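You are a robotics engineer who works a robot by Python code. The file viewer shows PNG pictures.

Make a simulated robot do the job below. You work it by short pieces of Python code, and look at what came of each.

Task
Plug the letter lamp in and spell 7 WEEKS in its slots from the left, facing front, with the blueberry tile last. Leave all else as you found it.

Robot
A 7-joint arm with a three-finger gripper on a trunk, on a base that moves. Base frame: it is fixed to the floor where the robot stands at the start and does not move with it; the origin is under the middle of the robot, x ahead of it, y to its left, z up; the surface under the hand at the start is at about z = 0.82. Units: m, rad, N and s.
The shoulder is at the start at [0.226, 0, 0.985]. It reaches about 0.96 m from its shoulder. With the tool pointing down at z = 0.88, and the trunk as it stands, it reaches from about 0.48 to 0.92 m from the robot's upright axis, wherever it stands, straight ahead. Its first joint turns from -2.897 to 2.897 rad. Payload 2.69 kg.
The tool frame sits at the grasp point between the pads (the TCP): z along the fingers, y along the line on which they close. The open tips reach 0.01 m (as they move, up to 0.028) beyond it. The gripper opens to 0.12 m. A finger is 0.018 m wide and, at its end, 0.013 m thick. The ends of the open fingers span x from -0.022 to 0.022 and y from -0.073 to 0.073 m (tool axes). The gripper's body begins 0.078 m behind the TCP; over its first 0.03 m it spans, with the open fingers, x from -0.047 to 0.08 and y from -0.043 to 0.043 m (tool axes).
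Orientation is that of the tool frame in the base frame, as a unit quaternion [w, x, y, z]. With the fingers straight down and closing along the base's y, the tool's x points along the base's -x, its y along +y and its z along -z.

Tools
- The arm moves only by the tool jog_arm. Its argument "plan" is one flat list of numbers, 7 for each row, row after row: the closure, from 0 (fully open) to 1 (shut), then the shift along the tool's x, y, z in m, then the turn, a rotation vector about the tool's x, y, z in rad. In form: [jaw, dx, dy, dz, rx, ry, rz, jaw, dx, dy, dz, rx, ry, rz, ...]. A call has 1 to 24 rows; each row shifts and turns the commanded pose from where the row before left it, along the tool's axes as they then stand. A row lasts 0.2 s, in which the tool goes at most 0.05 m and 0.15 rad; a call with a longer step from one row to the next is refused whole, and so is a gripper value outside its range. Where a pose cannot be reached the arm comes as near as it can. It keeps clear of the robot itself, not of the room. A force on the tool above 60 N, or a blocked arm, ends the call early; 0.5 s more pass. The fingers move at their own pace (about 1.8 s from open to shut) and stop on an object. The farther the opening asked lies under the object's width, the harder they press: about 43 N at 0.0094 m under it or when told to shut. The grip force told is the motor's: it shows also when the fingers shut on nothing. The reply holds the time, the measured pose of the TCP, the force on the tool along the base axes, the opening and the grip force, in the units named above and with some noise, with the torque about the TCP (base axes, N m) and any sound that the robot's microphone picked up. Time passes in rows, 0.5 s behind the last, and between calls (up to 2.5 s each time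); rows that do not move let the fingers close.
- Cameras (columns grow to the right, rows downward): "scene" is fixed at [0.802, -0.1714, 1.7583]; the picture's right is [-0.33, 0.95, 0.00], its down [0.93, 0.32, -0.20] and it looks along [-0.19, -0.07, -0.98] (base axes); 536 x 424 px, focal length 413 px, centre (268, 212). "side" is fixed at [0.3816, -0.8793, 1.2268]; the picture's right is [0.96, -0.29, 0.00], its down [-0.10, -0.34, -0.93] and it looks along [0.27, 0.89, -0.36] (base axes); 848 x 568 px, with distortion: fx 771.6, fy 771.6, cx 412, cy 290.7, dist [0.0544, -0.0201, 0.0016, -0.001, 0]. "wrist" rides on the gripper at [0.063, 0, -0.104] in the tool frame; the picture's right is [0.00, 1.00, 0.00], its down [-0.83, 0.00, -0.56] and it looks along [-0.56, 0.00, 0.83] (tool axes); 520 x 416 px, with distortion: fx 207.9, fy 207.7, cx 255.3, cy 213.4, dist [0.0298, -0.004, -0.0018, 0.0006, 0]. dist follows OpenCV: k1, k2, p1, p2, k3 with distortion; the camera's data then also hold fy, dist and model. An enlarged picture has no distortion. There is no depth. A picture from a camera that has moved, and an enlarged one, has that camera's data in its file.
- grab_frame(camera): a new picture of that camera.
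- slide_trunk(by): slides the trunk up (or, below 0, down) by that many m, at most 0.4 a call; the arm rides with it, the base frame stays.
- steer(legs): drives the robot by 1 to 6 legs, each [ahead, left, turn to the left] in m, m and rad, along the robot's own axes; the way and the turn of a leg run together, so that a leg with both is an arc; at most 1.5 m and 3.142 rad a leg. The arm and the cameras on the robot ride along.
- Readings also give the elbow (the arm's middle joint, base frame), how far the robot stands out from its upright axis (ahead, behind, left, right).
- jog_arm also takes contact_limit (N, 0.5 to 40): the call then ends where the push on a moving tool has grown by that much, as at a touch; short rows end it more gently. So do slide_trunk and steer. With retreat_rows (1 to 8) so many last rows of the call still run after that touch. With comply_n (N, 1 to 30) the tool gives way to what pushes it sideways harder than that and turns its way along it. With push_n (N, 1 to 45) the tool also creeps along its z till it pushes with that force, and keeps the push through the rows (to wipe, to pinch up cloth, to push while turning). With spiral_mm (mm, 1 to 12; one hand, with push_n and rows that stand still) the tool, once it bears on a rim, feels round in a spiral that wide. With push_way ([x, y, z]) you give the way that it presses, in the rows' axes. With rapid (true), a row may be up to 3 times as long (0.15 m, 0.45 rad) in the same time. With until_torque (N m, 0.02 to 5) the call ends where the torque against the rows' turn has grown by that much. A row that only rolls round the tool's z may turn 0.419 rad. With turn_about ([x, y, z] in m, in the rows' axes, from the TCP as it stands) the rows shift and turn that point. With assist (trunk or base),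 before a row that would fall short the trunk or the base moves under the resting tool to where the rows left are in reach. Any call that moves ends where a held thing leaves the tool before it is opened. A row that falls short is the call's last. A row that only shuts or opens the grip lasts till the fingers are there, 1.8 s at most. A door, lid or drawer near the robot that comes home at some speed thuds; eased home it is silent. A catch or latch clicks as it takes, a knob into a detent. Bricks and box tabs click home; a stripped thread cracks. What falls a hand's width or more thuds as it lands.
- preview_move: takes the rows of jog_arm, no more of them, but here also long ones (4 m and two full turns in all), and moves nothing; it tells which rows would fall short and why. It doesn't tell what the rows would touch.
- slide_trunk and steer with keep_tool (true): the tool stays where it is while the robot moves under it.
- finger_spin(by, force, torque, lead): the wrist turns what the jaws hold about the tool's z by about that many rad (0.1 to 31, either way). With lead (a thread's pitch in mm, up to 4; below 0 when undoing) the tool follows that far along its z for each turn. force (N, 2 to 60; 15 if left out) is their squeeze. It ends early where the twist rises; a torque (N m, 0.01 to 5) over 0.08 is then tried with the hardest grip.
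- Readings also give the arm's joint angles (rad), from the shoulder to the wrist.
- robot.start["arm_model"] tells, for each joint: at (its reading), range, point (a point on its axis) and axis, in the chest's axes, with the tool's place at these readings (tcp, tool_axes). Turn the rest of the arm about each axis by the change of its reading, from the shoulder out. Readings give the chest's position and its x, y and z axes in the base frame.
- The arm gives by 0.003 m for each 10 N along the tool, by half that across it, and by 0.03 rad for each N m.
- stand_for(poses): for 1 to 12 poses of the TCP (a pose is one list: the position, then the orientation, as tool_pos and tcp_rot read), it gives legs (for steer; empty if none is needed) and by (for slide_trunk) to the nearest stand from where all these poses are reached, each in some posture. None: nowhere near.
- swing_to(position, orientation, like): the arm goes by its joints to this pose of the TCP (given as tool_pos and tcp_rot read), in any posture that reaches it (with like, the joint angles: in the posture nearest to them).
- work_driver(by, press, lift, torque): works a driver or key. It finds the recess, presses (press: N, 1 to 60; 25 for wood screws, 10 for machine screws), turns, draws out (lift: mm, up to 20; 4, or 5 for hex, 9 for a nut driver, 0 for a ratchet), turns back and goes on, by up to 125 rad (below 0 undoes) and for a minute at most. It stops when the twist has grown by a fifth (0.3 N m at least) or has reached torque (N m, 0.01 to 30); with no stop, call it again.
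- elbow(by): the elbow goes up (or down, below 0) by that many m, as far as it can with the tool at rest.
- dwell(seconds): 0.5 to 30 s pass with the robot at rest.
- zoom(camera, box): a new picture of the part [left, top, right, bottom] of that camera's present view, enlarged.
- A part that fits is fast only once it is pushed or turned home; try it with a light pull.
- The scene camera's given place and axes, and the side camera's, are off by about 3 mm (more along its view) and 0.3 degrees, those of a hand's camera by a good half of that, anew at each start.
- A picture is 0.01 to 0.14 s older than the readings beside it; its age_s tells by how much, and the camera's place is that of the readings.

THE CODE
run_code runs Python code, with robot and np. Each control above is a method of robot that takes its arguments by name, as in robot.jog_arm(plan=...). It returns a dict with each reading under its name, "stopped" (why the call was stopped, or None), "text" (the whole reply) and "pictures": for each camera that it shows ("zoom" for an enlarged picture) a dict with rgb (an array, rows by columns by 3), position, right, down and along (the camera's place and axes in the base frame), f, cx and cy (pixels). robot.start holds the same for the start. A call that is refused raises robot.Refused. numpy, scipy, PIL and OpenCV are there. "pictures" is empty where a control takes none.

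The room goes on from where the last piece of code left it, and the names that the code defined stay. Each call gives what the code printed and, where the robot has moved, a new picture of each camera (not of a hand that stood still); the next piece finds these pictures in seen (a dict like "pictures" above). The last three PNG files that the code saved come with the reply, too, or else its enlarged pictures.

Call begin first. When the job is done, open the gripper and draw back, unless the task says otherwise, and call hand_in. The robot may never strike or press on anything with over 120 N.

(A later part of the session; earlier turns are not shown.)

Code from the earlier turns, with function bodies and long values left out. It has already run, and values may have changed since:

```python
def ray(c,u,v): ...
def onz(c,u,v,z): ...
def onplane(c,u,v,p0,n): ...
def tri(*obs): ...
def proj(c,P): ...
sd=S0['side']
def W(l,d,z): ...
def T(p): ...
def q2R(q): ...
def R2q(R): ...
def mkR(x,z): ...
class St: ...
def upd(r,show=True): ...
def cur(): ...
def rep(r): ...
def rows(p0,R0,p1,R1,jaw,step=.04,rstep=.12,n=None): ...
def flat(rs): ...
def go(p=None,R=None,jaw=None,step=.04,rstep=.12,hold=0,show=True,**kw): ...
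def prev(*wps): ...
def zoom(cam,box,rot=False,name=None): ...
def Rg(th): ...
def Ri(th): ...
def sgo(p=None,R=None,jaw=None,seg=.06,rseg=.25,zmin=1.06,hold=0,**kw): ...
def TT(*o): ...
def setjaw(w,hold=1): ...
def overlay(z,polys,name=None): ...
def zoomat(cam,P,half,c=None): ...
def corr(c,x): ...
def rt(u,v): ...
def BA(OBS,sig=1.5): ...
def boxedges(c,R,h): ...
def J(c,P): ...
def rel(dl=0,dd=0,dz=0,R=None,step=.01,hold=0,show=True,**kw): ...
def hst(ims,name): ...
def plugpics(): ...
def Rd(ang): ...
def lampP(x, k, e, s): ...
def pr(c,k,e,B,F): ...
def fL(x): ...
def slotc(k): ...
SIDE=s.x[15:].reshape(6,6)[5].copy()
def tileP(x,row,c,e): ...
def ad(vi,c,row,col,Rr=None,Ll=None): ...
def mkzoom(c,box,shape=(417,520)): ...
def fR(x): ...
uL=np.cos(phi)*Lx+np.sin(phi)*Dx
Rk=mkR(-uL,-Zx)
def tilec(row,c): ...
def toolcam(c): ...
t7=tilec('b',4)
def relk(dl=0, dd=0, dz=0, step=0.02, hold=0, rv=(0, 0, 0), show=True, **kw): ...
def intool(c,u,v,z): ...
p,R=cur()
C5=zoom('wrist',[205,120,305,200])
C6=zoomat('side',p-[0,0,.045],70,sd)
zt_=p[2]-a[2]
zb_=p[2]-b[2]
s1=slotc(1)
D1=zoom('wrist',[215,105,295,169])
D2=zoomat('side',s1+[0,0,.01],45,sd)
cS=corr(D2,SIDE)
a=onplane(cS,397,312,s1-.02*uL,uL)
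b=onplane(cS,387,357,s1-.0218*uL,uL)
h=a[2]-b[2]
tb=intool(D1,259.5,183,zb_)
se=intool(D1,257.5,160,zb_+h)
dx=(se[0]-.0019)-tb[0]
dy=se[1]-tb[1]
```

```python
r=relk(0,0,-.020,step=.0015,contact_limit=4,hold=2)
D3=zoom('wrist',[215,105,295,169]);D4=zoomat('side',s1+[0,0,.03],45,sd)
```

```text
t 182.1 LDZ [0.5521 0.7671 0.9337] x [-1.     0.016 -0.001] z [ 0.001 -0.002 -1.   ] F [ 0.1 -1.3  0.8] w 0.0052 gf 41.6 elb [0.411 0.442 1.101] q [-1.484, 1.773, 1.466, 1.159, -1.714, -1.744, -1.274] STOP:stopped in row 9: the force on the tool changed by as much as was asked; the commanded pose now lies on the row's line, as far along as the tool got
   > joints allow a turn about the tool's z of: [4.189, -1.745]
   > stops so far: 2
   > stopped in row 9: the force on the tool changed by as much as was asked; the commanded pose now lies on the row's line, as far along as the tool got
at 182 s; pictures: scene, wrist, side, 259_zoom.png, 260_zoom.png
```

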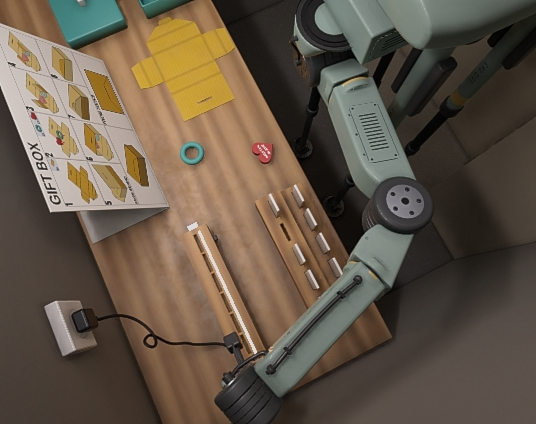

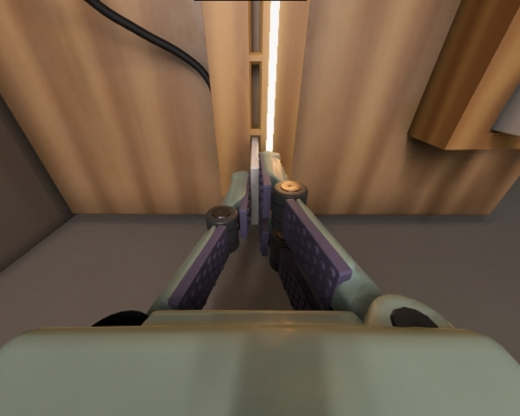

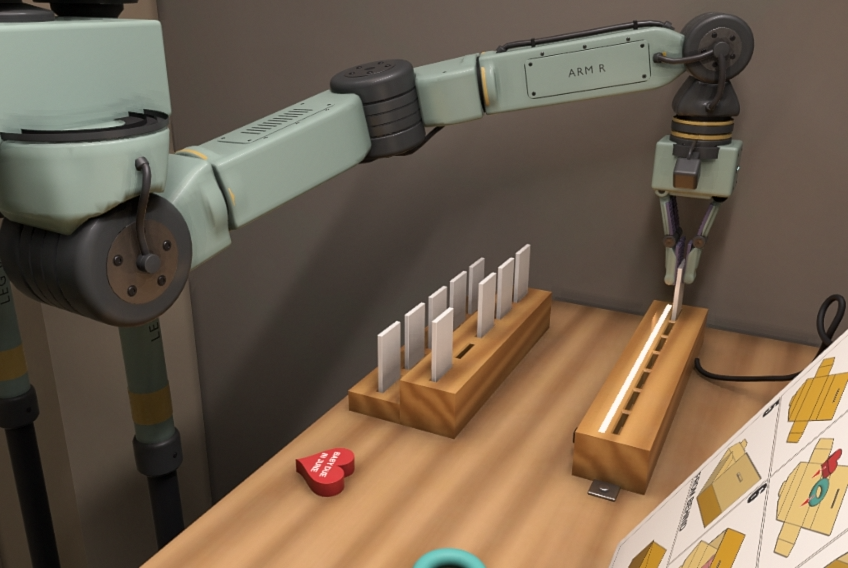

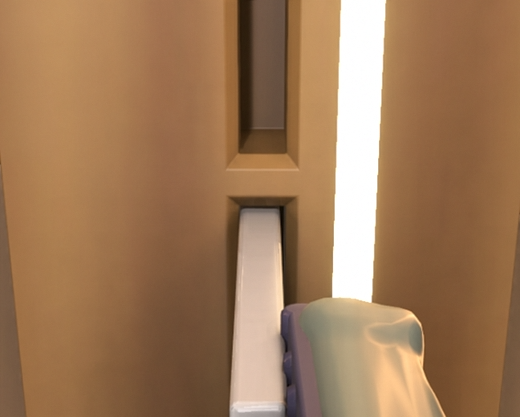

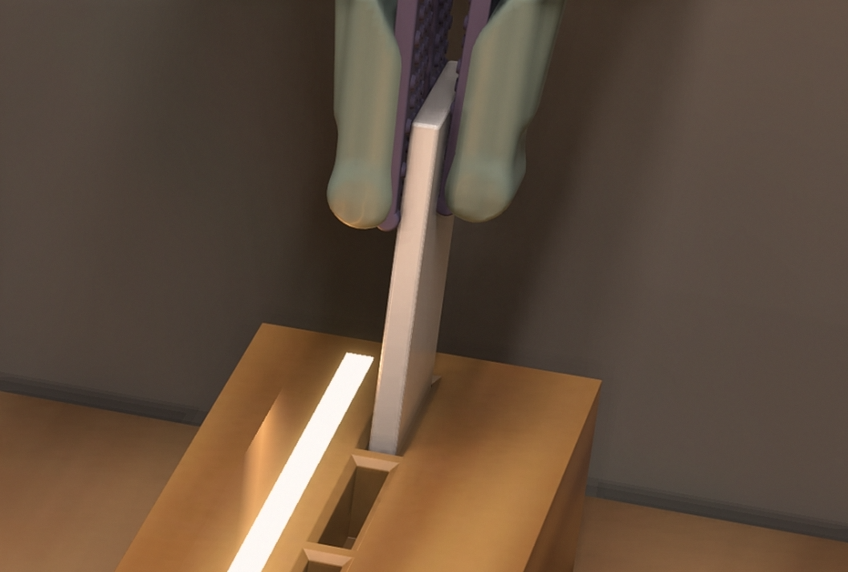

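```python
ztop=cur()[0][2]-.8648
e=intool(D3,262,154,ztop+.0016);f_=onplane(toolcam(D3),262,129,e,np.array([1.,0,0]));print('slot depth',f_[2]-ztop,'inserted',zb_-ztop)
def release():
    setjaw(.022,hold=1)
    relk(0,0,.03,step=.01,contact_limit=5,show=False)
    relk(0,0,.03,step=.03)
def over(row,c):
    t=tilec(row,c)
    sgo(np.r_[t[:2],.995],Rk,seg=.12,zmin=1.07,step=.035)
    go(t+[0,0,.034],Rk,step=.02,hold=2,contact_limit=5)
    z=zoom('wrist',[205,120,305,200])
    # expected picture of a centred tile top
    tc=toolcam(z);h=.034
    im=overlay(tc,[([[.02,-.0025,h],[.02,.0025,h],[-.02,.0025,h],[-.02,-.0025,h],[.02,-.0025,h]],(255,0,0))],'a.png')
    return z
release()
E1=over('b',2)
```

```text
slot depth 0.016426984202103492 inserted 0.015796635828847938
t 185.1 LDZ [0.5512 0.7683 0.9954] x [-1.     0.014 -0.001] z [ 0.001  0.003 -1.   ] F [ 0.8 -0.5  0.7] w 0.0218 gf 0.1 elb [0.401 0.454 1.128] q [-1.44, 1.843, 1.407, 1.056, -1.733, -1.841, -1.236] 
   > joints allow a turn about the tool's z of: [4.189, -1.745]
   > stops so far: 2
t 187.4 LDZ [0.4446 0.5881 0.9954] x [-1.     0.014 -0.003] z [ 0.003 -0.001 -1.   ] F [-0.5 -0.8  0.3] w 0.0218 gf 0.2 elb [0.373 0.245 1.143] q [-2.063, 1.868, 1.237, 1.88, -1.96, -1.782, -1.485] 
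   > joints allow a turn about the tool's z of: [4.538, -0.349]
   > stops so far: 2
   lowest elbow 1.1321
t 189.1 LDZ [0.4439 0.5892 0.9665] x [-1.     0.016  0.004] z [-0.004 -0.006 -1.   ] F [-0.1 -0.5 -0.4] w 0.0218 gf 0.1 elb [0.383 0.243 1.13 ] q [-2.068, 1.834, 1.286, 1.918, -1.923, -1.744, -1.496] 
   > mean force: [0.05, -0.16, -0.34]
   > joints allow a turn about the tool's z of: [4.538, -0.524]
   > stops so far: 2
at 189 s; pictures: scene, wrist, side, a.png
```

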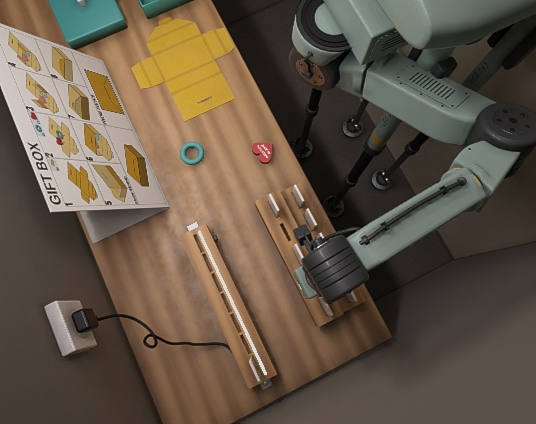

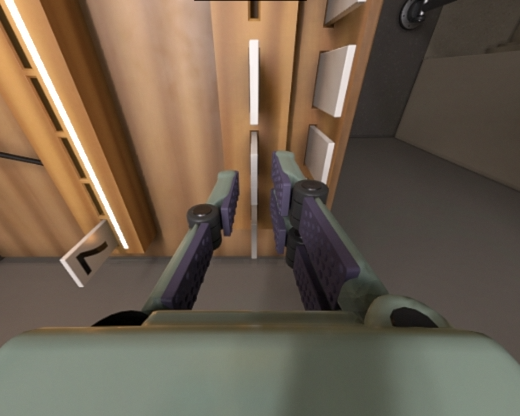

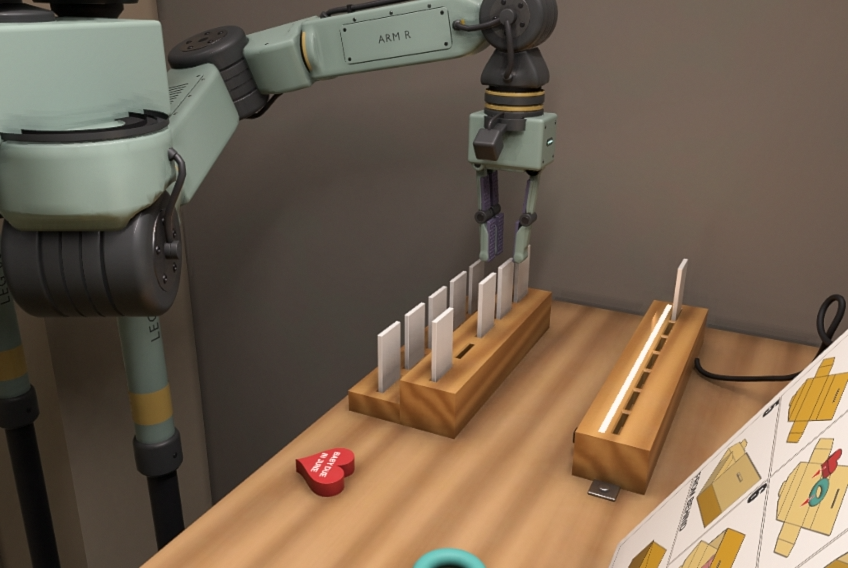

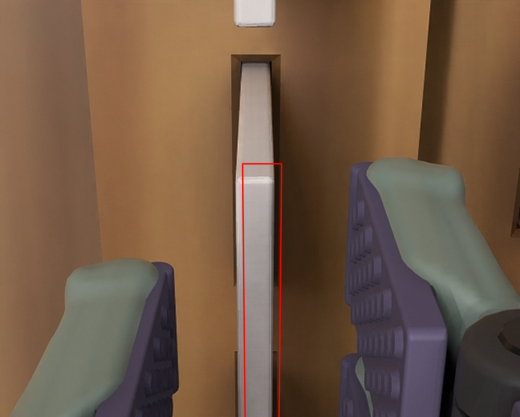

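```python
def pick(z,u,v,row,c):
    t=tilec(row,c);p,R=cur();h=p[2]-t[2]
    e=intool(z,u,v,h);dx=e[0]-.020;dy=e[1]+.0003;print('tile offset',dx,dy,h)
    assert abs(dx)<.005 and abs(dy)<.004
    relk(-dx,-dy,0,show=False)
    r=relk(0,0,-(h-.006),step=.007,contact_limit=4,hold=1,show=False)
    assert not r['stopped'],r['text']
    setjaw(.010);r=setjaw(0,hold=3);rep(r)
    assert .003<r['grip_width']<.007
    r=relk(0,0,.025,step=.008,contact_limit=8,show=False)
    assert not r['stopped'],r['text']
    relk(0,0,1.042-cur()[0][2],step=.03)
def carry(k):
    s_=slotc(k)
    sgo(np.r_[s_[:2],1.04],Rk,seg=.12,zmin=1.07,step=.03)
    go(s_+[0,0,.0847+.025],Rk,step=.025,hold=1,show=False)
    r=go(s_+[0,0,.0847+.008],Rk,step=.01,hold=2,contact_limit=4)
    a=zoom('wrist',[215,105,295,169]);b=zoomat('side',s_+[0,0,.01],45,sd)
    return a,b
pick(E1,255.5,178,'b',2)
Fa,Fb=carry(2)
```

```text
tile offset -0.0018608205318598296 -0.00048524486908093815 0.03388426823209767
t 193.8 LDZ [0.4452 0.5877 0.9387] x [-1.     0.025 -0.002] z [ 0.001 -0.004 -1.   ] F [ 0.4  0.6 -0.8] w 0.0054 gf 41.3 elb [0.381 0.238 1.119] q [-2.075, 1.803, 1.333, 1.95, -1.878, -1.702, -1.508] 
   > mean force: [0.34, -0.21, 0.19]
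   > joints allow a turn about the tool's z of: [4.538, -0.873]
   > stops so far: 2
t 196.5 LDZ [0.4467 0.5895 1.0432] x [-1.     0.022  0.008] z [-0.009 -0.006 -1.   ] F [-0.3 -0.3 -0.7] w 0.0054 gf 41.2 elb [0.375 0.258 1.161] q [-2.033, 1.915, 1.173, 1.78, -2.018, -1.869, -1.471] 
   > joints allow a turn about the tool's z of: [4.538, 0.0]
   > stops so far: 2
t 199.2 LDZ [0.5052 0.766  1.0394] x [-1.     0.025  0.004] z [-0.004  0.005 -1.   ] F [ 0.4 -0.9  0.2] w 0.0054 gf 41.2 elb [0.392 0.442 1.159] q [-1.477, 1.936, 1.393, 1.166, -1.855, -1.864, -1.353] 
   > joints allow a turn about the tool's z of: [4.363, -0.698]
   > stops so far: 2
   lowest elbow 1.1594
t 201.6 LDZ [0.5059 0.7703 0.958 ] x [-1.     0.016  0.   ] z [-0.    -0.004 -1.   ] F [-0.8 -0.5  0.2] w 0.0054 gf 41.2 elb [0.406 0.432 1.124] q [-1.515, 1.84, 1.466, 1.302, -1.805, -1.745, -1.398] 
   > mean force: [-0.01, 0.17, -0.41]
   > joints allow a turn about the tool's z of: [4.363, -1.571]
   > stops so far: 2
at 202 s; pictures: scene, wrist, side, 280_zoom.png, 281_zoom.png
```

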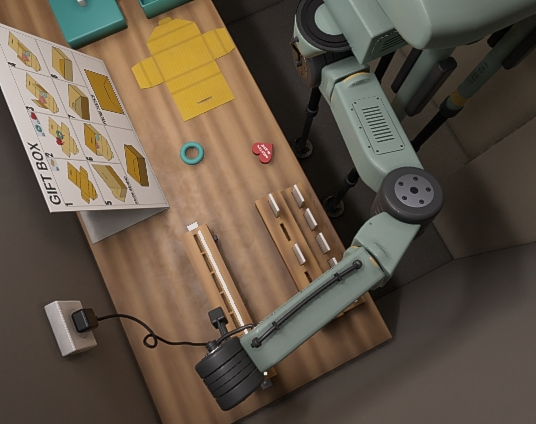

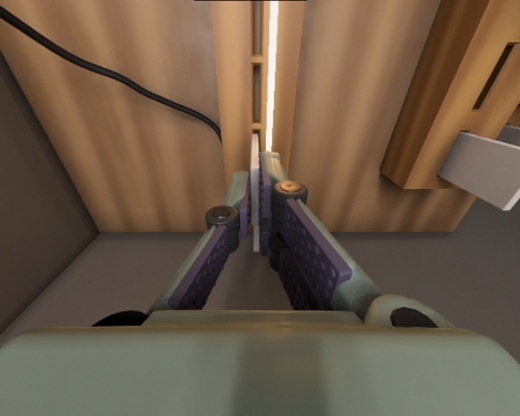

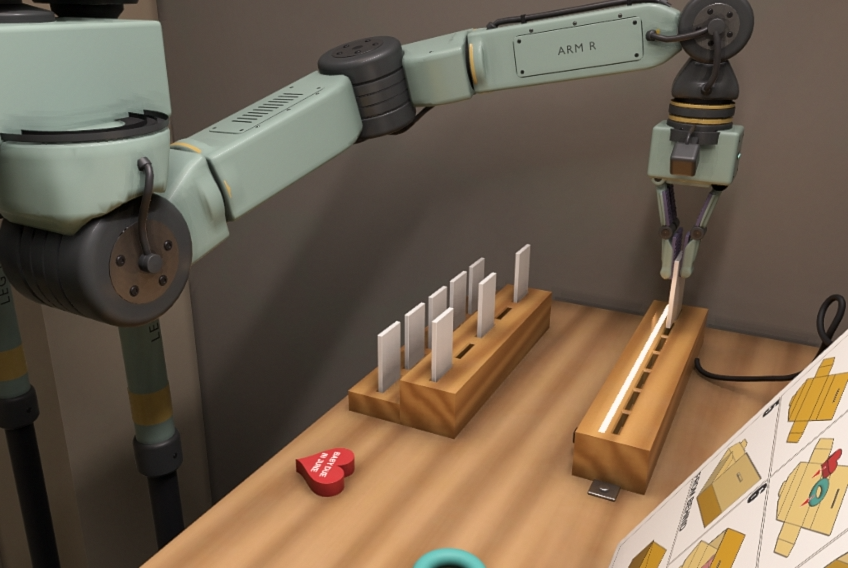

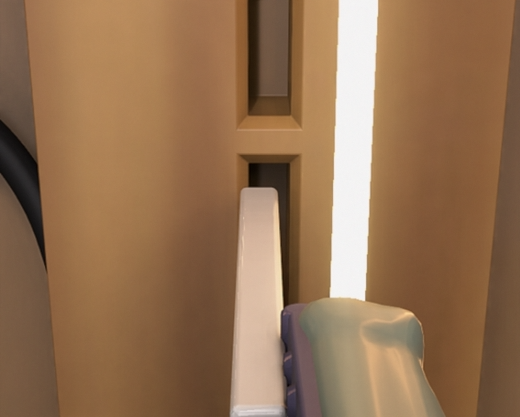

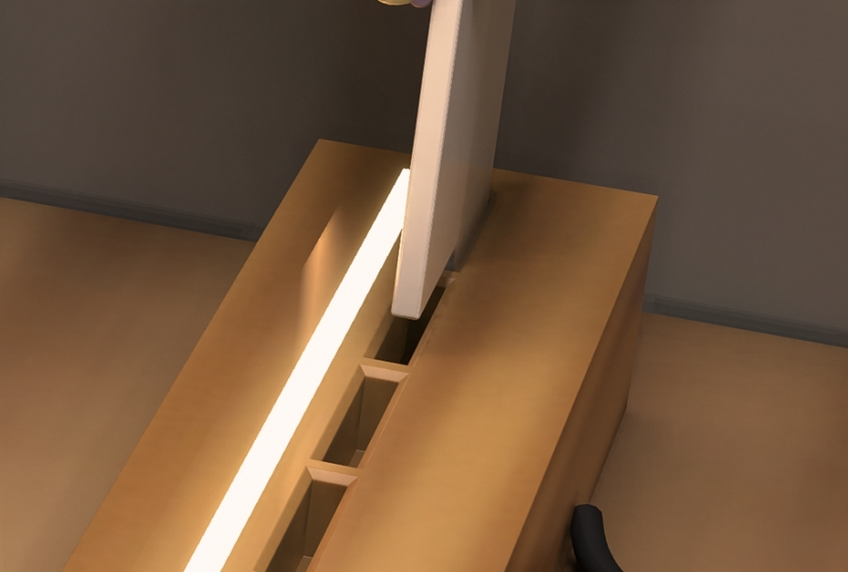

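```python
def insert(k,a,b,tile_w,slot_w,tile_s):
    s_=slotc(k);cS=corr(b,SIDE)
    q=onplane(cS,*tile_s,s_-.02*uL,uL);h=q[2]-s_[2]
    tb=intool(a,*tile_w,.0847);se=intool(a,*slot_w,.0847+h)
    dx=(se[0]-.0019)-tb[0];dy=se[1]-tb[1];print('shift',dx,dy,'h',h)
    assert abs(dx)<.004 and abs(dy)<.004 and .004<h<.012
    relk(-dx,-dy,-(h-.003),step=.003,show=False)
    z0=cur()[0][2]
    r=relk(0,0,-.013,step=.002,contact_limit=4,hold=1)
    if r['stopped']: 
        zoom('wrist',[215,105,295,169]);zoomat('side',s_+[0,0,.01],45,sd);return False
    r=relk(0,0,-.012,step=.001,contact_limit=4,hold=2,show=False)
    print('down at',T(r['tool_pos']),T(r['wrist_force']),bool(r['stopped']))
    c=zoom('wrist',[215,105,295,169],False,'b.png')
    return bool(r['stopped']) and r['tool_pos'][2]<.937
ok=insert(2,Fa,Fb,(259,188),(269.5,154),(406,317))
if ok:
    release();E1=over('b',5)
```

```text
shift 0.0006560538021747955 0.0014324158189104002 h 0.00833746297178073
t 204.1 LDZ [0.505  0.7681 0.939 ] x [-1.     0.016  0.002] z [-0.002 -0.005 -1.   ] F [-0.  -0.3 -0.2] w 0.0054 gf 41.3 elb [0.41  0.426 1.115] q [-1.527, 1.81, 1.475, 1.333, -1.784, -1.723, -1.41] 
   > joints allow a turn about the tool's z of: [4.363, -1.571]
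   > stops so far: 2
down at [0.5044 0.7673 0.9342] [-0.     -0.1414  0.6   ] True
t 209.6 LDZ [0.5035 0.7689 0.9938] x [-1.     0.014 -0.   ] z [ 0.    -0.006 -1.   ] F [ 0.3 -0.7  0. ] w 0.0219 gf 0.0 elb [0.401 0.434 1.139] q [-1.499, 1.876, 1.426, 1.253, -1.824, -1.803, -1.382] 
   > joints allow a turn about the tool's z of: [4.363, -1.571]
   > stops so far: 2
t 212.7 LDZ [0.2713 0.5921 0.9951] x [-1.     0.025  0.008] z [-0.008  0.003 -1.   ] F [-0.6  0.4 -0.8] w 0.0219 gf 0.0 elb [0.376 0.254 1.154] q [-2.033, 1.88, 1.04, 2.288, -2.162, -1.73, -1.976] 
   > joints allow a turn about the tool's z of: [5.061, 0.0]
   > stops so far: 2
   lowest elbow 1.1417
t 214.3 LDZ [0.2718 0.5928 0.9668] x [-1.     0.014  0.007] z [-0.007  0.001 -1.   ] F [-0.4  0.9 -0.3] w 0.0219 gf 0.0 elb [0.379 0.251 1.142] q [-2.035, 1.852, 1.107, 2.335, -2.103, -1.686, -1.976] 
   > mean force: [-0.05, -0.19, 0.06]
   > joints allow a turn about the tool's z of: [5.061, -0.175]
   > stops so far: 2
at 214 s; pictures: scene, wrist, side, b.png, a.png
```

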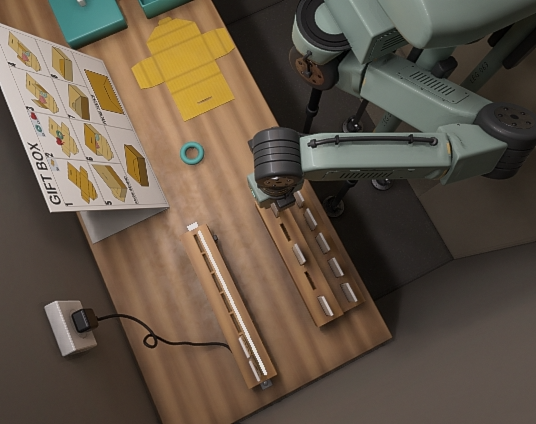

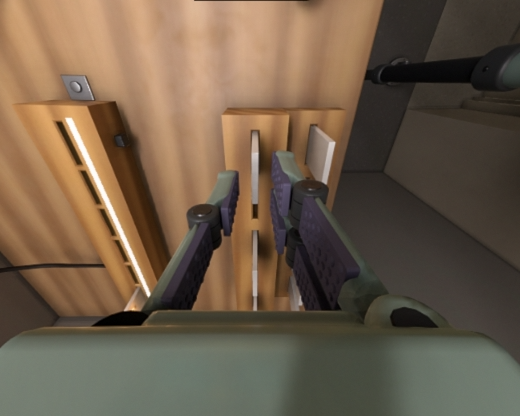

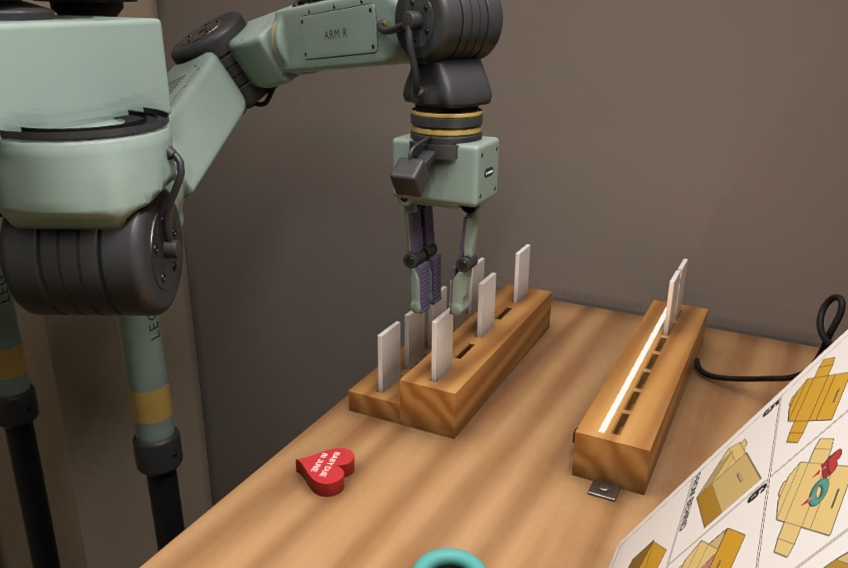

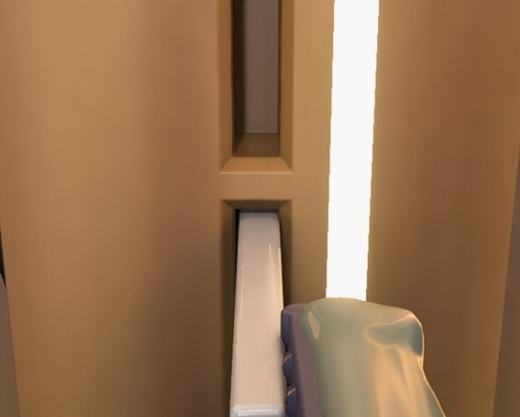

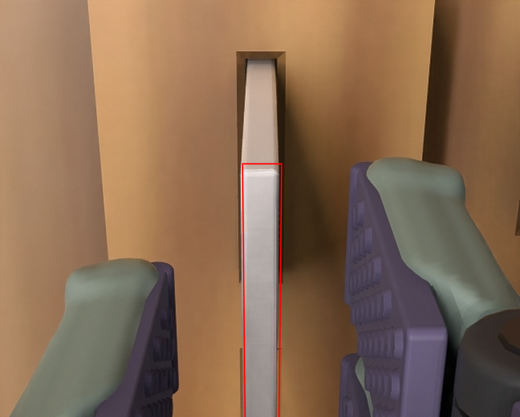

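```python
pick(E1,260.5,170,'b',5)
Fa,Fb=carry(3)
```

```text
tile offset -0.000918585262423343 0.00015867829352852377 0.03418426823209764
t 219.5 LDZ [0.2717 0.5912 0.939 ] x [-1.     0.014  0.004] z [-0.004 -0.006 -1.   ] F [-0.5 -0.4  0.7] w 0.0053 gf 41.7 elb [0.383 0.251 1.13 ] q [-2.032, 1.822, 1.176, 2.375, -2.035, -1.655, -1.99] 
   > mean force: [-0.18, 0.08, -0.2]
   > joints allow a turn about the tool's z of: [5.061, -0.349]
   > stops so far: 2
t 222.0 LDZ [0.2729 0.5929 1.0417] x [-1.     0.014  0.004] z [-0.004 -0.006 -1.   ] F [ 0.1 -0.5 -0.6] w 0.0053 gf 41.6 elb [0.376 0.262 1.169] q [-2.002, 1.92, 0.953, 2.194, -2.236, -1.819, -1.965] 
   > joints allow a turn about the tool's z of: [5.061, 0.0]
   > stops so far: 2
t 225.3 LDZ [0.4566 0.7686 1.0402] x [-1.     0.016  0.002] z [-0.002 -0.005 -1.   ] F [-0.4 -0.1  0.8] w 0.0053 gf 41.4 elb [0.394 0.435 1.161] q [-1.501, 1.925, 1.337, 1.335, -1.876, -1.873, -1.499] 
   > joints allow a turn about the tool's z of: [4.538, -0.524]
   > stops so far: 2
   lowest elbow 1.1612
t 227.4 LDZ [0.4587 0.7688 0.9569] x [-1.     0.016 -0.008] z [ 0.008 -0.003 -1.   ] F [0.5 0.5 0.3] w 0.0053 gf 41.1 elb [0.409 0.419 1.122] q [-1.55, 1.833, 1.417, 1.477, -1.812, -1.745, -1.546] 
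   > mean force: [0.2, 0.28, -0.85]
   > joints allow a turn about the tool's z of: [4.538, -1.396]
   > stops so far: 2
at 227 s; pictures: scene, wrist, side, 307_zoom.png, 308_zoom.png
```

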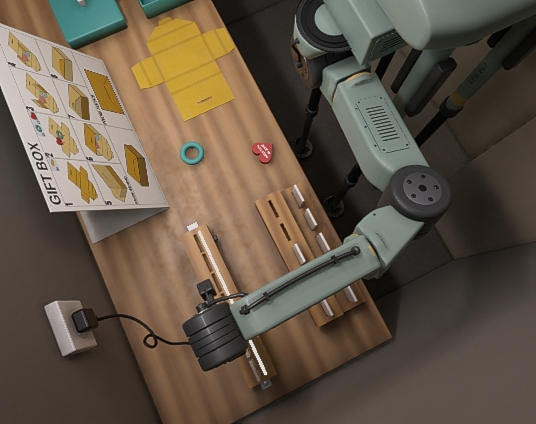

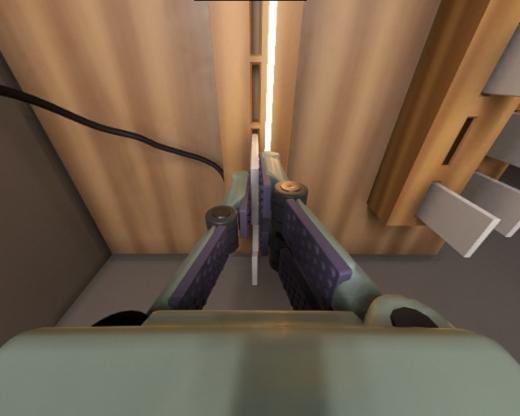

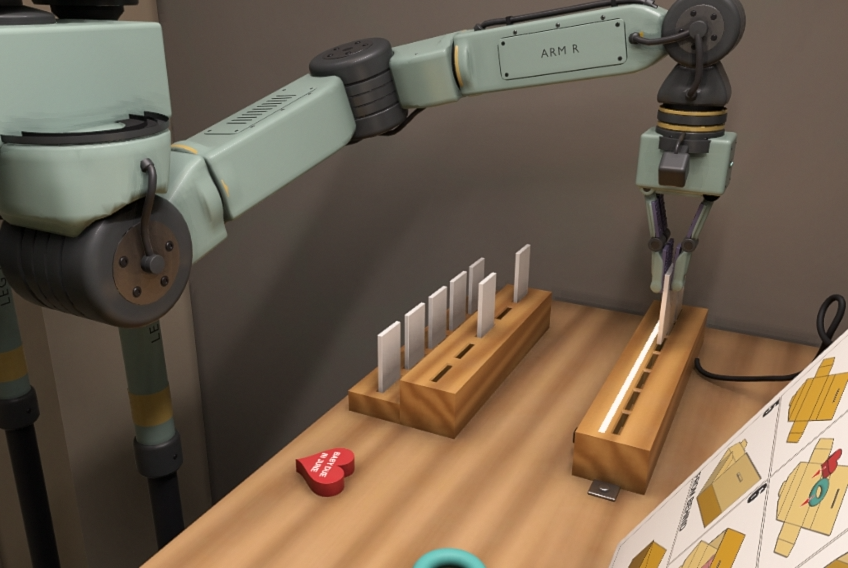

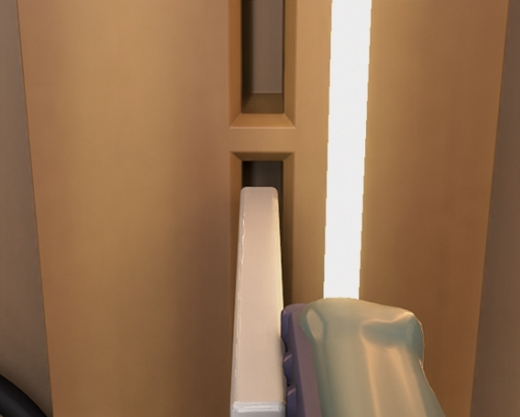

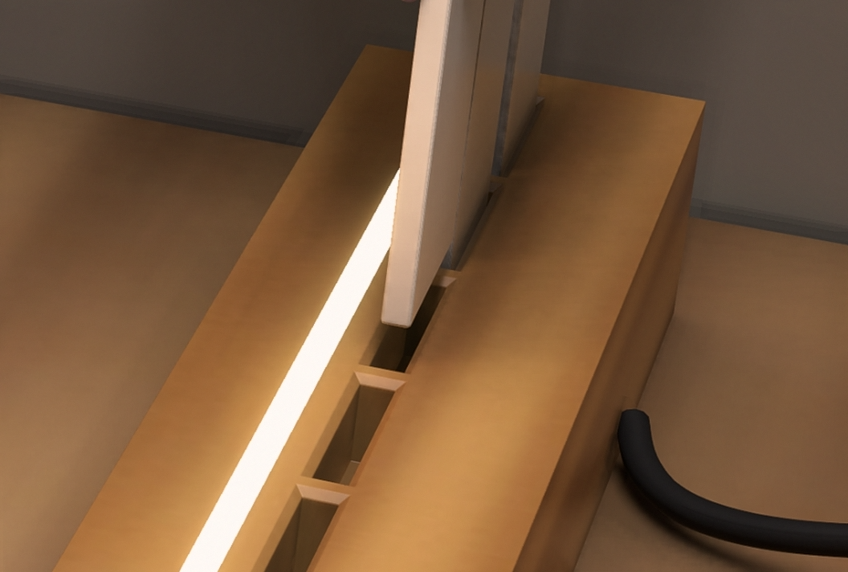

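```python
ok=insert(3,Fa,Fb,(259,187),(262.5,152),(396,324))
if ok:
    release();E1=over('f',3)
```

```text
shift 0.0008793861259325172 0.0004689958637879408 h 0.00789907576232085
t 229.9 LDZ [0.456  0.7693 0.9408] x [-1.     0.016 -0.008] z [ 0.008 -0.003 -1.   ] F [-0.1 -0.8  0.1] w 0.0053 gf 41.7 elb [0.409 0.417 1.112] q [-1.555, 1.805, 1.431, 1.503, -1.789, -1.724, -1.557] 
   > joints allow a turn about the tool's z of: [4.538, -1.396]
   > stops so far: 2
down at [0.4576 0.7684 0.9362] [-0.2828  0.4243  0.1   ] True
t 235.9 LDZ [0.456  0.7676 0.9962] x [-1.     0.016 -0.008] z [ 0.008 -0.003 -1.   ] F [ 0.4 -0.8 -1.4] w 0.022 gf 0.1 elb [0.403 0.419 1.139] q [-1.534, 1.866, 1.367, 1.429, -1.834, -1.808, -1.534] 
   > joints allow a turn about the tool's z of: [4.538, -1.396]
   > stops so far: 2
t 239.3 LDZ [0.3947 0.5558 0.9956] x [-1.     0.014 -0.001] z [ 0.001 -0.002 -1.   ] F [-0.1  0.7  0.2] w 0.022 gf 0.0 elb [0.383 0.224 1.084] q [-2.093, 1.681, 1.058, 2.07, -1.936, -1.958, -1.655] 
   > out of reach, approached as far as the arm can: row 3 (row 3: the arm would meet the robot's body; short by 0.026 m and 0.0 rad)
   > joints allow a turn about the tool's z of: [4.538, 0.0]
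   > stops so far: 2
   lowest elbow 1.0842
t 240.0 LDZ [0.3938 0.5509 0.9887] x [-1.     0.016  0.002] z [-0.002 -0.005 -1.   ] F [0.8 0.1 0.3] w 0.022 gf 0.0 elb [0.383 0.226 1.071] q [-2.087, 1.648, 1.045, 2.079, -1.92, -1.986, -1.663] 
   > out of reach, approached as far as the arm can: row 1 (row 1: the arm would meet the robot's body; short by 0.007 m and 0.0 rad)
   > joints allow a turn about the tool's z of: [4.538, 0.0]
   > stops so far: 2
at 240 s; pictures: scene, wrist, side, b.png, a.png
```

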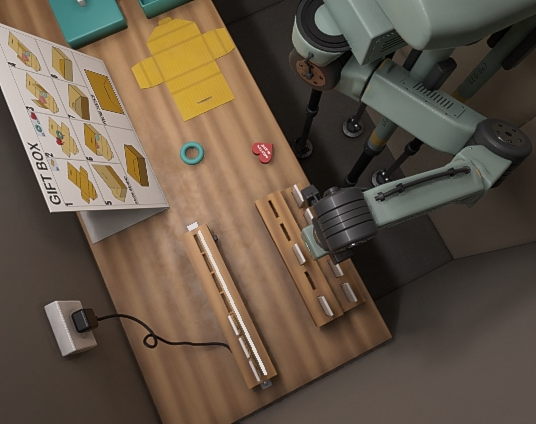

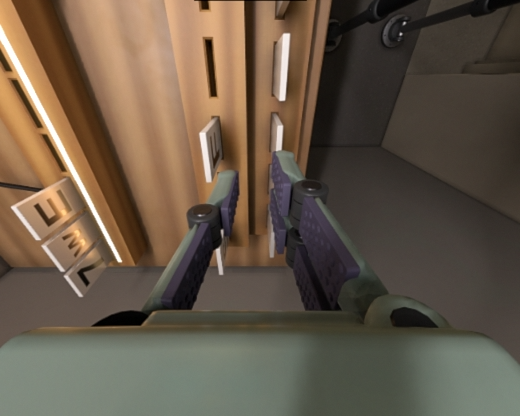

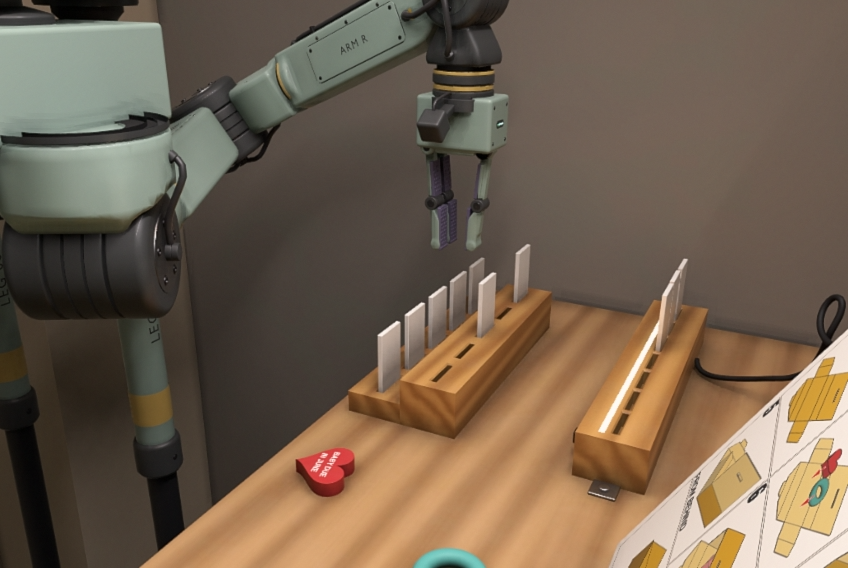

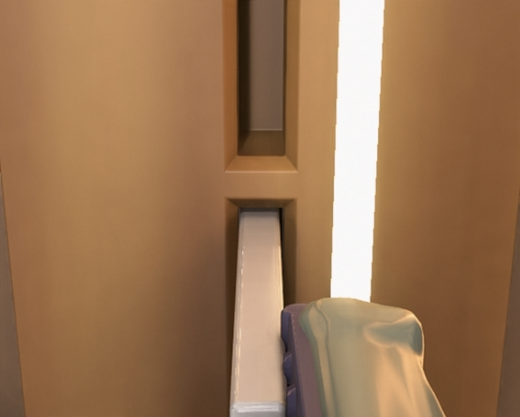

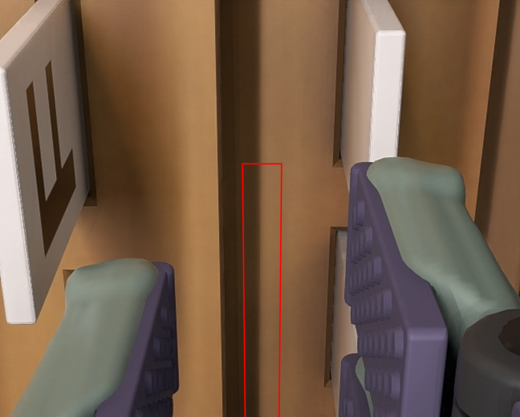

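```python
relk(0,.02,.015)
r=upd(robot.steer(legs=[[-0.085,0,0]],keep_tool=True))
print(r['robot x, y, heading'],T(r['chest position']))
upd(robot.elbow(by=.05))
for nm,(row,c,k) in dict(E=('f',3,4),K=('f',1,5),B=('f',4,7)).items():
    t=tilec(row,c);s_=slotc(k)
    prev((np.r_[t[:2],.995],Rk),(t+[0,0,.006],Rk),(np.r_[t[:2],1.042],Rk),(np.r_[s_[:2],1.04],Rk),(np.r_[s_[:2],.934],Rk))
```

```text
t 240.9 LDZ [0.3952 0.5721 1.0035] x [-1.     0.016  0.003] z [-0.003 -0.008 -1.   ] F [0.3 0.6 0.9] w 0.022 gf 0.1 elb [0.384 0.235 1.113] q [-2.079, 1.782, 1.1, 2.021, -1.988, -1.89, -1.639] 
   > joints allow a turn about the tool's z of: [4.538, 0.0]
   > stops so far: 2
t 243.0 LDZ [0.3952 0.5718 1.0036] x [-1.     0.016  0.004] z [-0.004 -0.006 -1.   ] F [-0.1 -0.2 -1.2] w 0.022 gf 0.2 elb [0.398 0.226 1.131] q [-1.852, 1.834, 1.196, 1.868, -1.95, -1.841, -1.696] 
   > stops so far: 2
[0.0909, -0.0039, -0.779] [0.0595 0.1938 1.0268]
t 243.7 LDZ [0.3952 0.5725 1.0035] x [-1.     0.016  0.001] z [-0.001 -0.007 -1.   ] F [ 0.3 -0.3 -0.2] w 0.022 gf 0.0 elb [0.388 0.218 1.164] q [-1.888, 1.934, 1.262, 1.869, -2.016, -1.747, -1.655] 
   > stops so far: 2
every row is in reach
every row is in reach
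every row is in reach
at 244 s; pictures: scene, wrist, side
```

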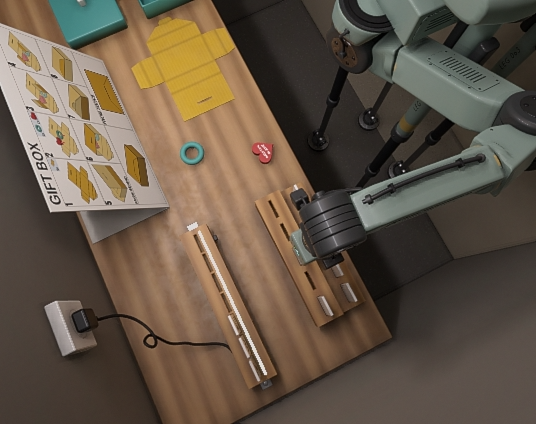

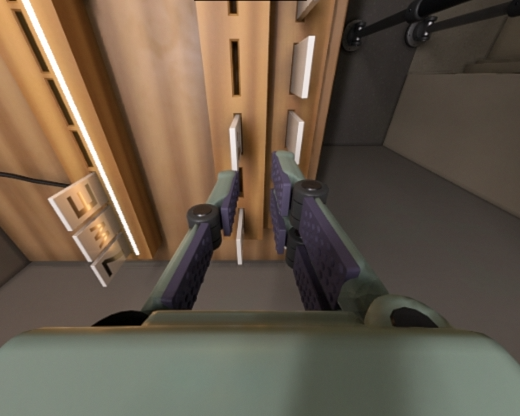

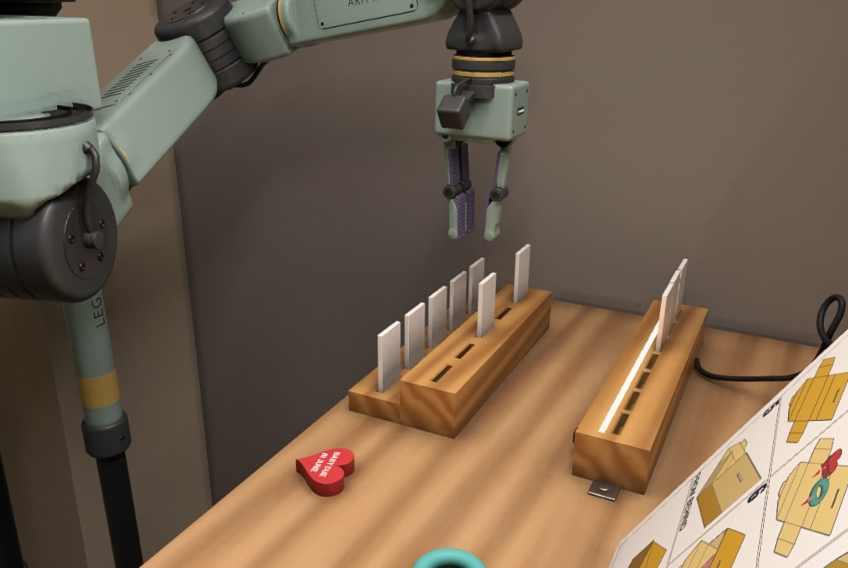

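```python
_upd=upd
def upd(r,show=True):
    _upd(r,show)
    if 'would meet' in r['text'] or 'short by' in r['text']:
        rep(r);raise RuntimeError('fell short')
    return r
E1=over('f',3)
```

```text
t 244.6 LDZ [0.3849 0.5281 0.9953] x [-1.     0.016  0.002] z [-0.002  0.006 -1.   ] F [-0.8 -0.2  0.7] w 0.022 gf 0.0 elb [0.374 0.175 1.158] q [-2.028, 1.904, 1.211, 1.998, -2.03, -1.733, -1.648] 
   > joints allow a turn about the tool's z of: [4.712, 0.0]
   > stops so far: 2
   lowest elbow 1.1575
t 247.3 LDZ [0.3885 0.5302 0.9398] x [-1.     0.016  0.   ] z [-0.    -0.004 -1.   ] F [0.9 1.2 0. ] w 0.022 gf 0.0 elb [0.386 0.178 1.127] q [-2.019, 1.831, 1.311, 2.061, -1.925, -1.674, -1.672] 
   > mean force: [-0.34, -0.07, -0.31]
   > joints allow a turn about the tool's z of: [4.712, -0.524]
   > stops so far: 2
at 247 s; pictures: scene, wrist, side, a.png
```

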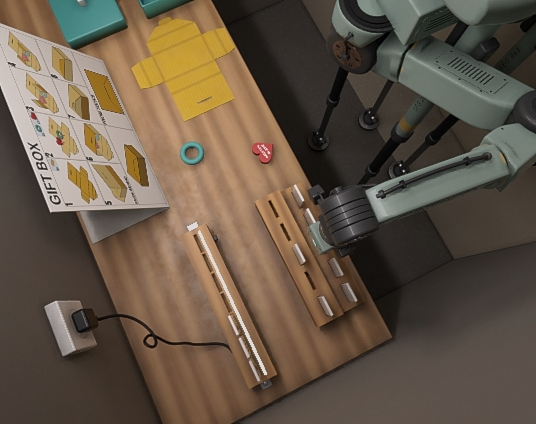

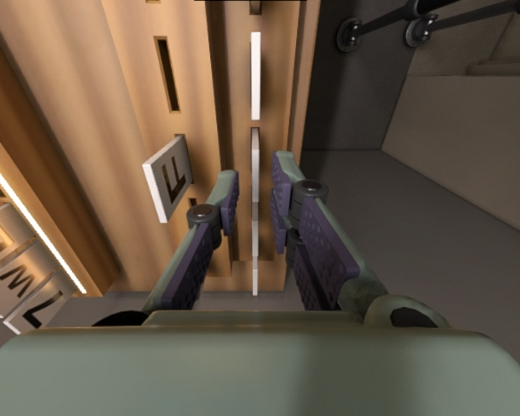

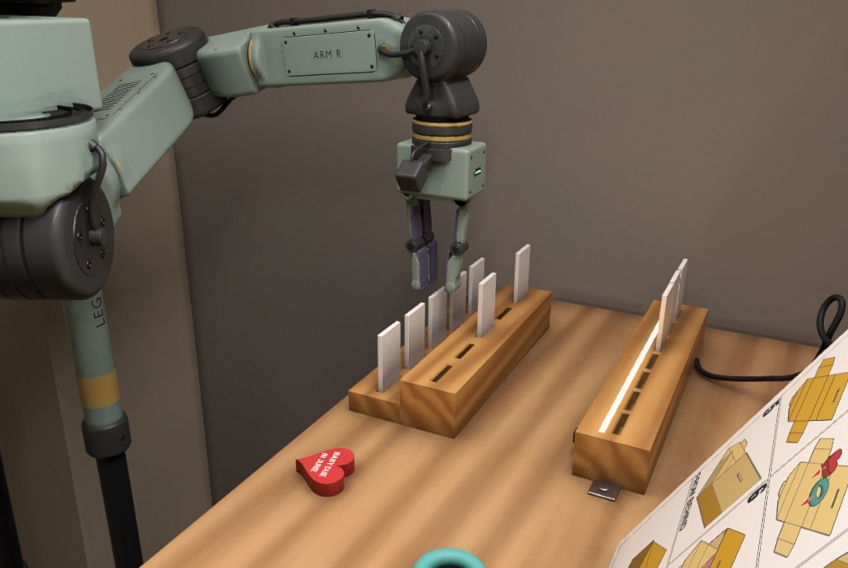

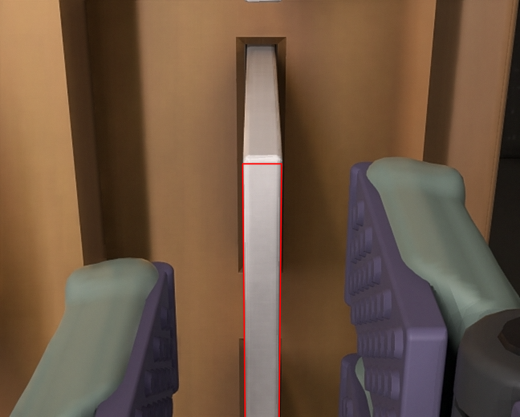

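```python
pick(E1,262,157,'f',3)
Fa,Fb=carry(4)
```

```text
tile offset 0.0007453934279848147 0.0003510551330152505 0.034208829738400004
t 252.4 LDZ [0.3888 0.5308 0.9114] x [-1.     0.016  0.   ] z [-0.    -0.004 -1.   ] F [-0.4  0.5  0. ] w 0.0052 gf 41.2 elb [0.388 0.17  1.116] q [-2.023, 1.806, 1.365, 2.093, -1.88, -1.63, -1.681] 
   > mean force: [0.02, -0.07, 0.01]
   > joints allow a turn about the tool's z of: [4.712, -0.873]
   > stops so far: 2
t 255.1 LDZ [0.3866 0.5302 1.042 ] x [-1.     0.016  0.   ] z [-0.    -0.004 -1.   ] F [-0.3  1.1 -1.4] w 0.0052 gf 41.2 elb [0.377 0.189 1.165] q [-1.981, 1.922, 1.121, 1.899, -2.068, -1.857, -1.649] 
   > joints allow a turn about the tool's z of: [4.712, 0.0]
   > stops so far: 2
t 258.6 LDZ [0.4079 0.77   1.0387] x [-1.     0.014 -0.002] z [ 0.002 -0.004 -1.   ] F [-0.6 -0.1  0.1] w 0.0052 gf 41.2 elb [0.366 0.428 1.17 ] q [-1.255, 1.962, 1.428, 1.166, -1.887, -1.847, -1.56] 
   > joints allow a turn about the tool's z of: [4.538, -1.396]
   > stops so far: 2
   lowest elbow 1.1689
t 261.1 LDZ [0.4108 0.7688 0.9562] x [-1.     0.014 -0.001] z [ 0.001  0.003 -1.   ] F [ 0.1  0.5 -1.2] w 0.0052 gf 41.3 elb [0.389 0.415 1.127] q [-1.316, 1.847, 1.473, 1.325, -1.817, -1.724, -1.616] 
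   > mean force: [0.19, -0.26, -0.82]
   > joints allow a turn about the tool's z of: [4.538, -1.396]
   > stops so far: 2
at 261 s; pictures: scene, wrist, side, 345_zoom.png, 346_zoom.png
```

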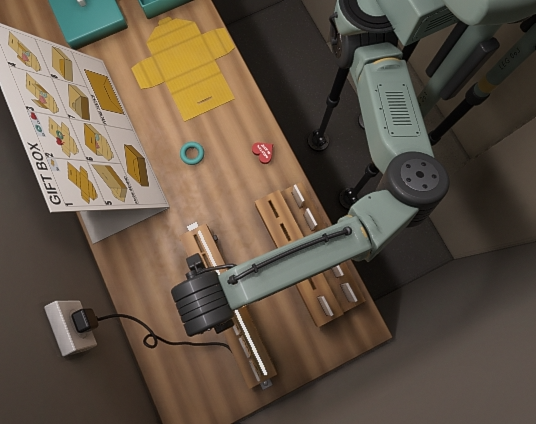

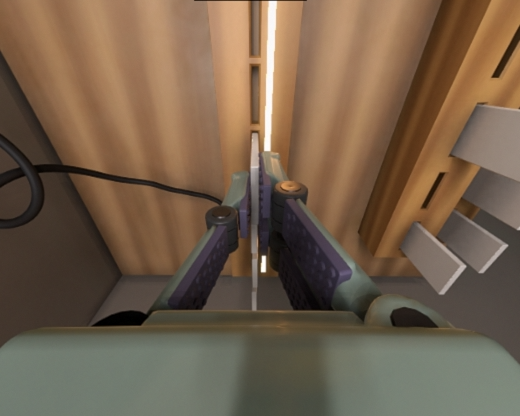

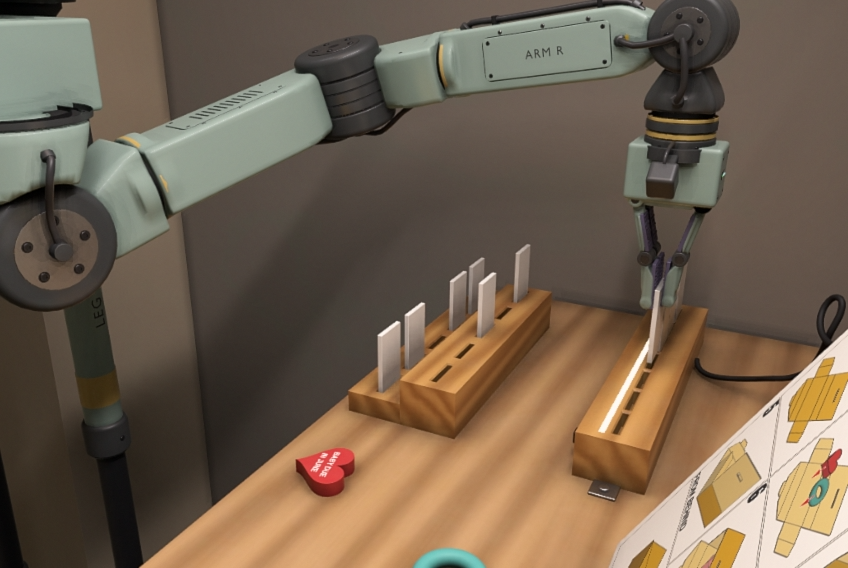

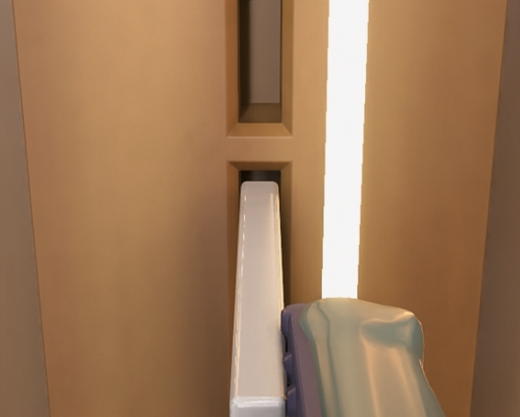

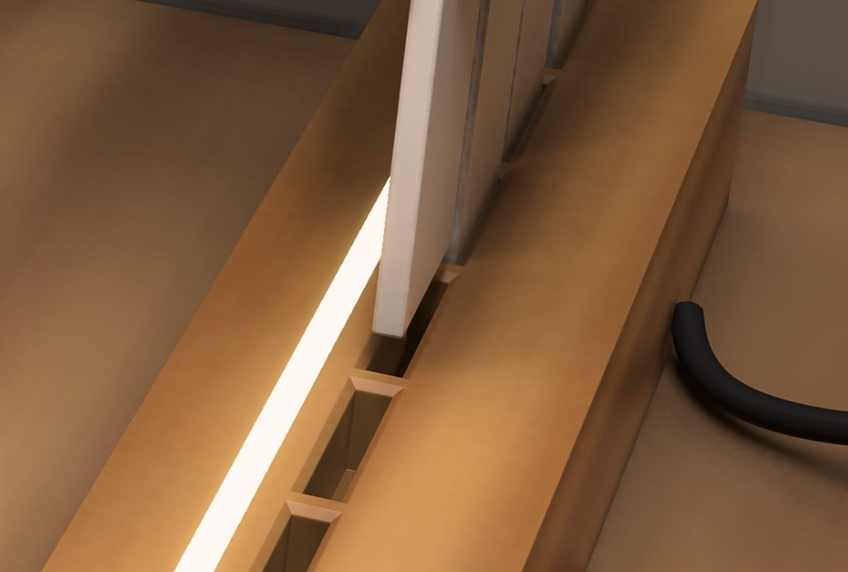

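```python
ok=insert(4,Fa,Fb,(259.5,181.5),(260.5,162),(388,335))
if ok:
    release();E1=over('f',1)
```

```text
shift -0.0007776435989291786 0.00012811153107182105 h 0.006272941854008951
t 263.5 LDZ [0.4107 0.7682 0.9402] x [-1.     0.014 -0.001] z [ 0.001  0.003 -1.   ] F [-0.5  0.2 -0.9] w 0.0052 gf 41.6 elb [0.39  0.413 1.122] q [-1.325, 1.843, 1.504, 1.34, -1.822, -1.691, -1.618] 
   > joints allow a turn about the tool's z of: [4.538, -1.396]
   > stops so far: 2
down at [0.4124 0.769  0.934 ] [-0.7778  0.2121  1.    ] True
t 269.5 LDZ [0.412  0.769  0.9939] x [-1.     0.014 -0.001] z [ 0.001  0.003 -1.   ] F [-0.5  0.2 -0.4] w 0.0221 gf 0.0 elb [0.379 0.416 1.146] q [-1.297, 1.911, 1.459, 1.257, -1.868, -1.773, -1.585] 
   > joints allow a turn about the tool's z of: [4.538, -1.396]
   > stops so far: 2
t 272.7 LDZ [0.5008 0.5272 0.9938] x [-1.     0.02   0.004] z [-0.004 -0.001 -1.   ] F [ 0.1  0.6 -1. ] w 0.0221 gf 0.0 elb [0.394 0.197 1.133] q [-1.946, 1.854, 1.3, 1.651, -1.887, -1.812, -1.367] 
   > joints allow a turn about the tool's z of: [4.363, -0.698]
   > stops so far: 2
   lowest elbow 1.1334
t 275.4 LDZ [0.5031 0.5277 0.9389] x [-1.     0.023  0.003] z [-0.003 -0.003 -1.   ] F [-0.3 -0.  -0.4] w 0.0221 gf 0.1 elb [0.397 0.191 1.108] q [-1.963, 1.782, 1.368, 1.719, -1.815, -1.742, -1.382] 
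   > mean force: [-0.19, 0.26, -0.2]
   > joints allow a turn about the tool's z of: [4.363, -1.571]
   > stops so far: 2
at 275 s; pictures: scene, wrist, side, b.png, a.png
```

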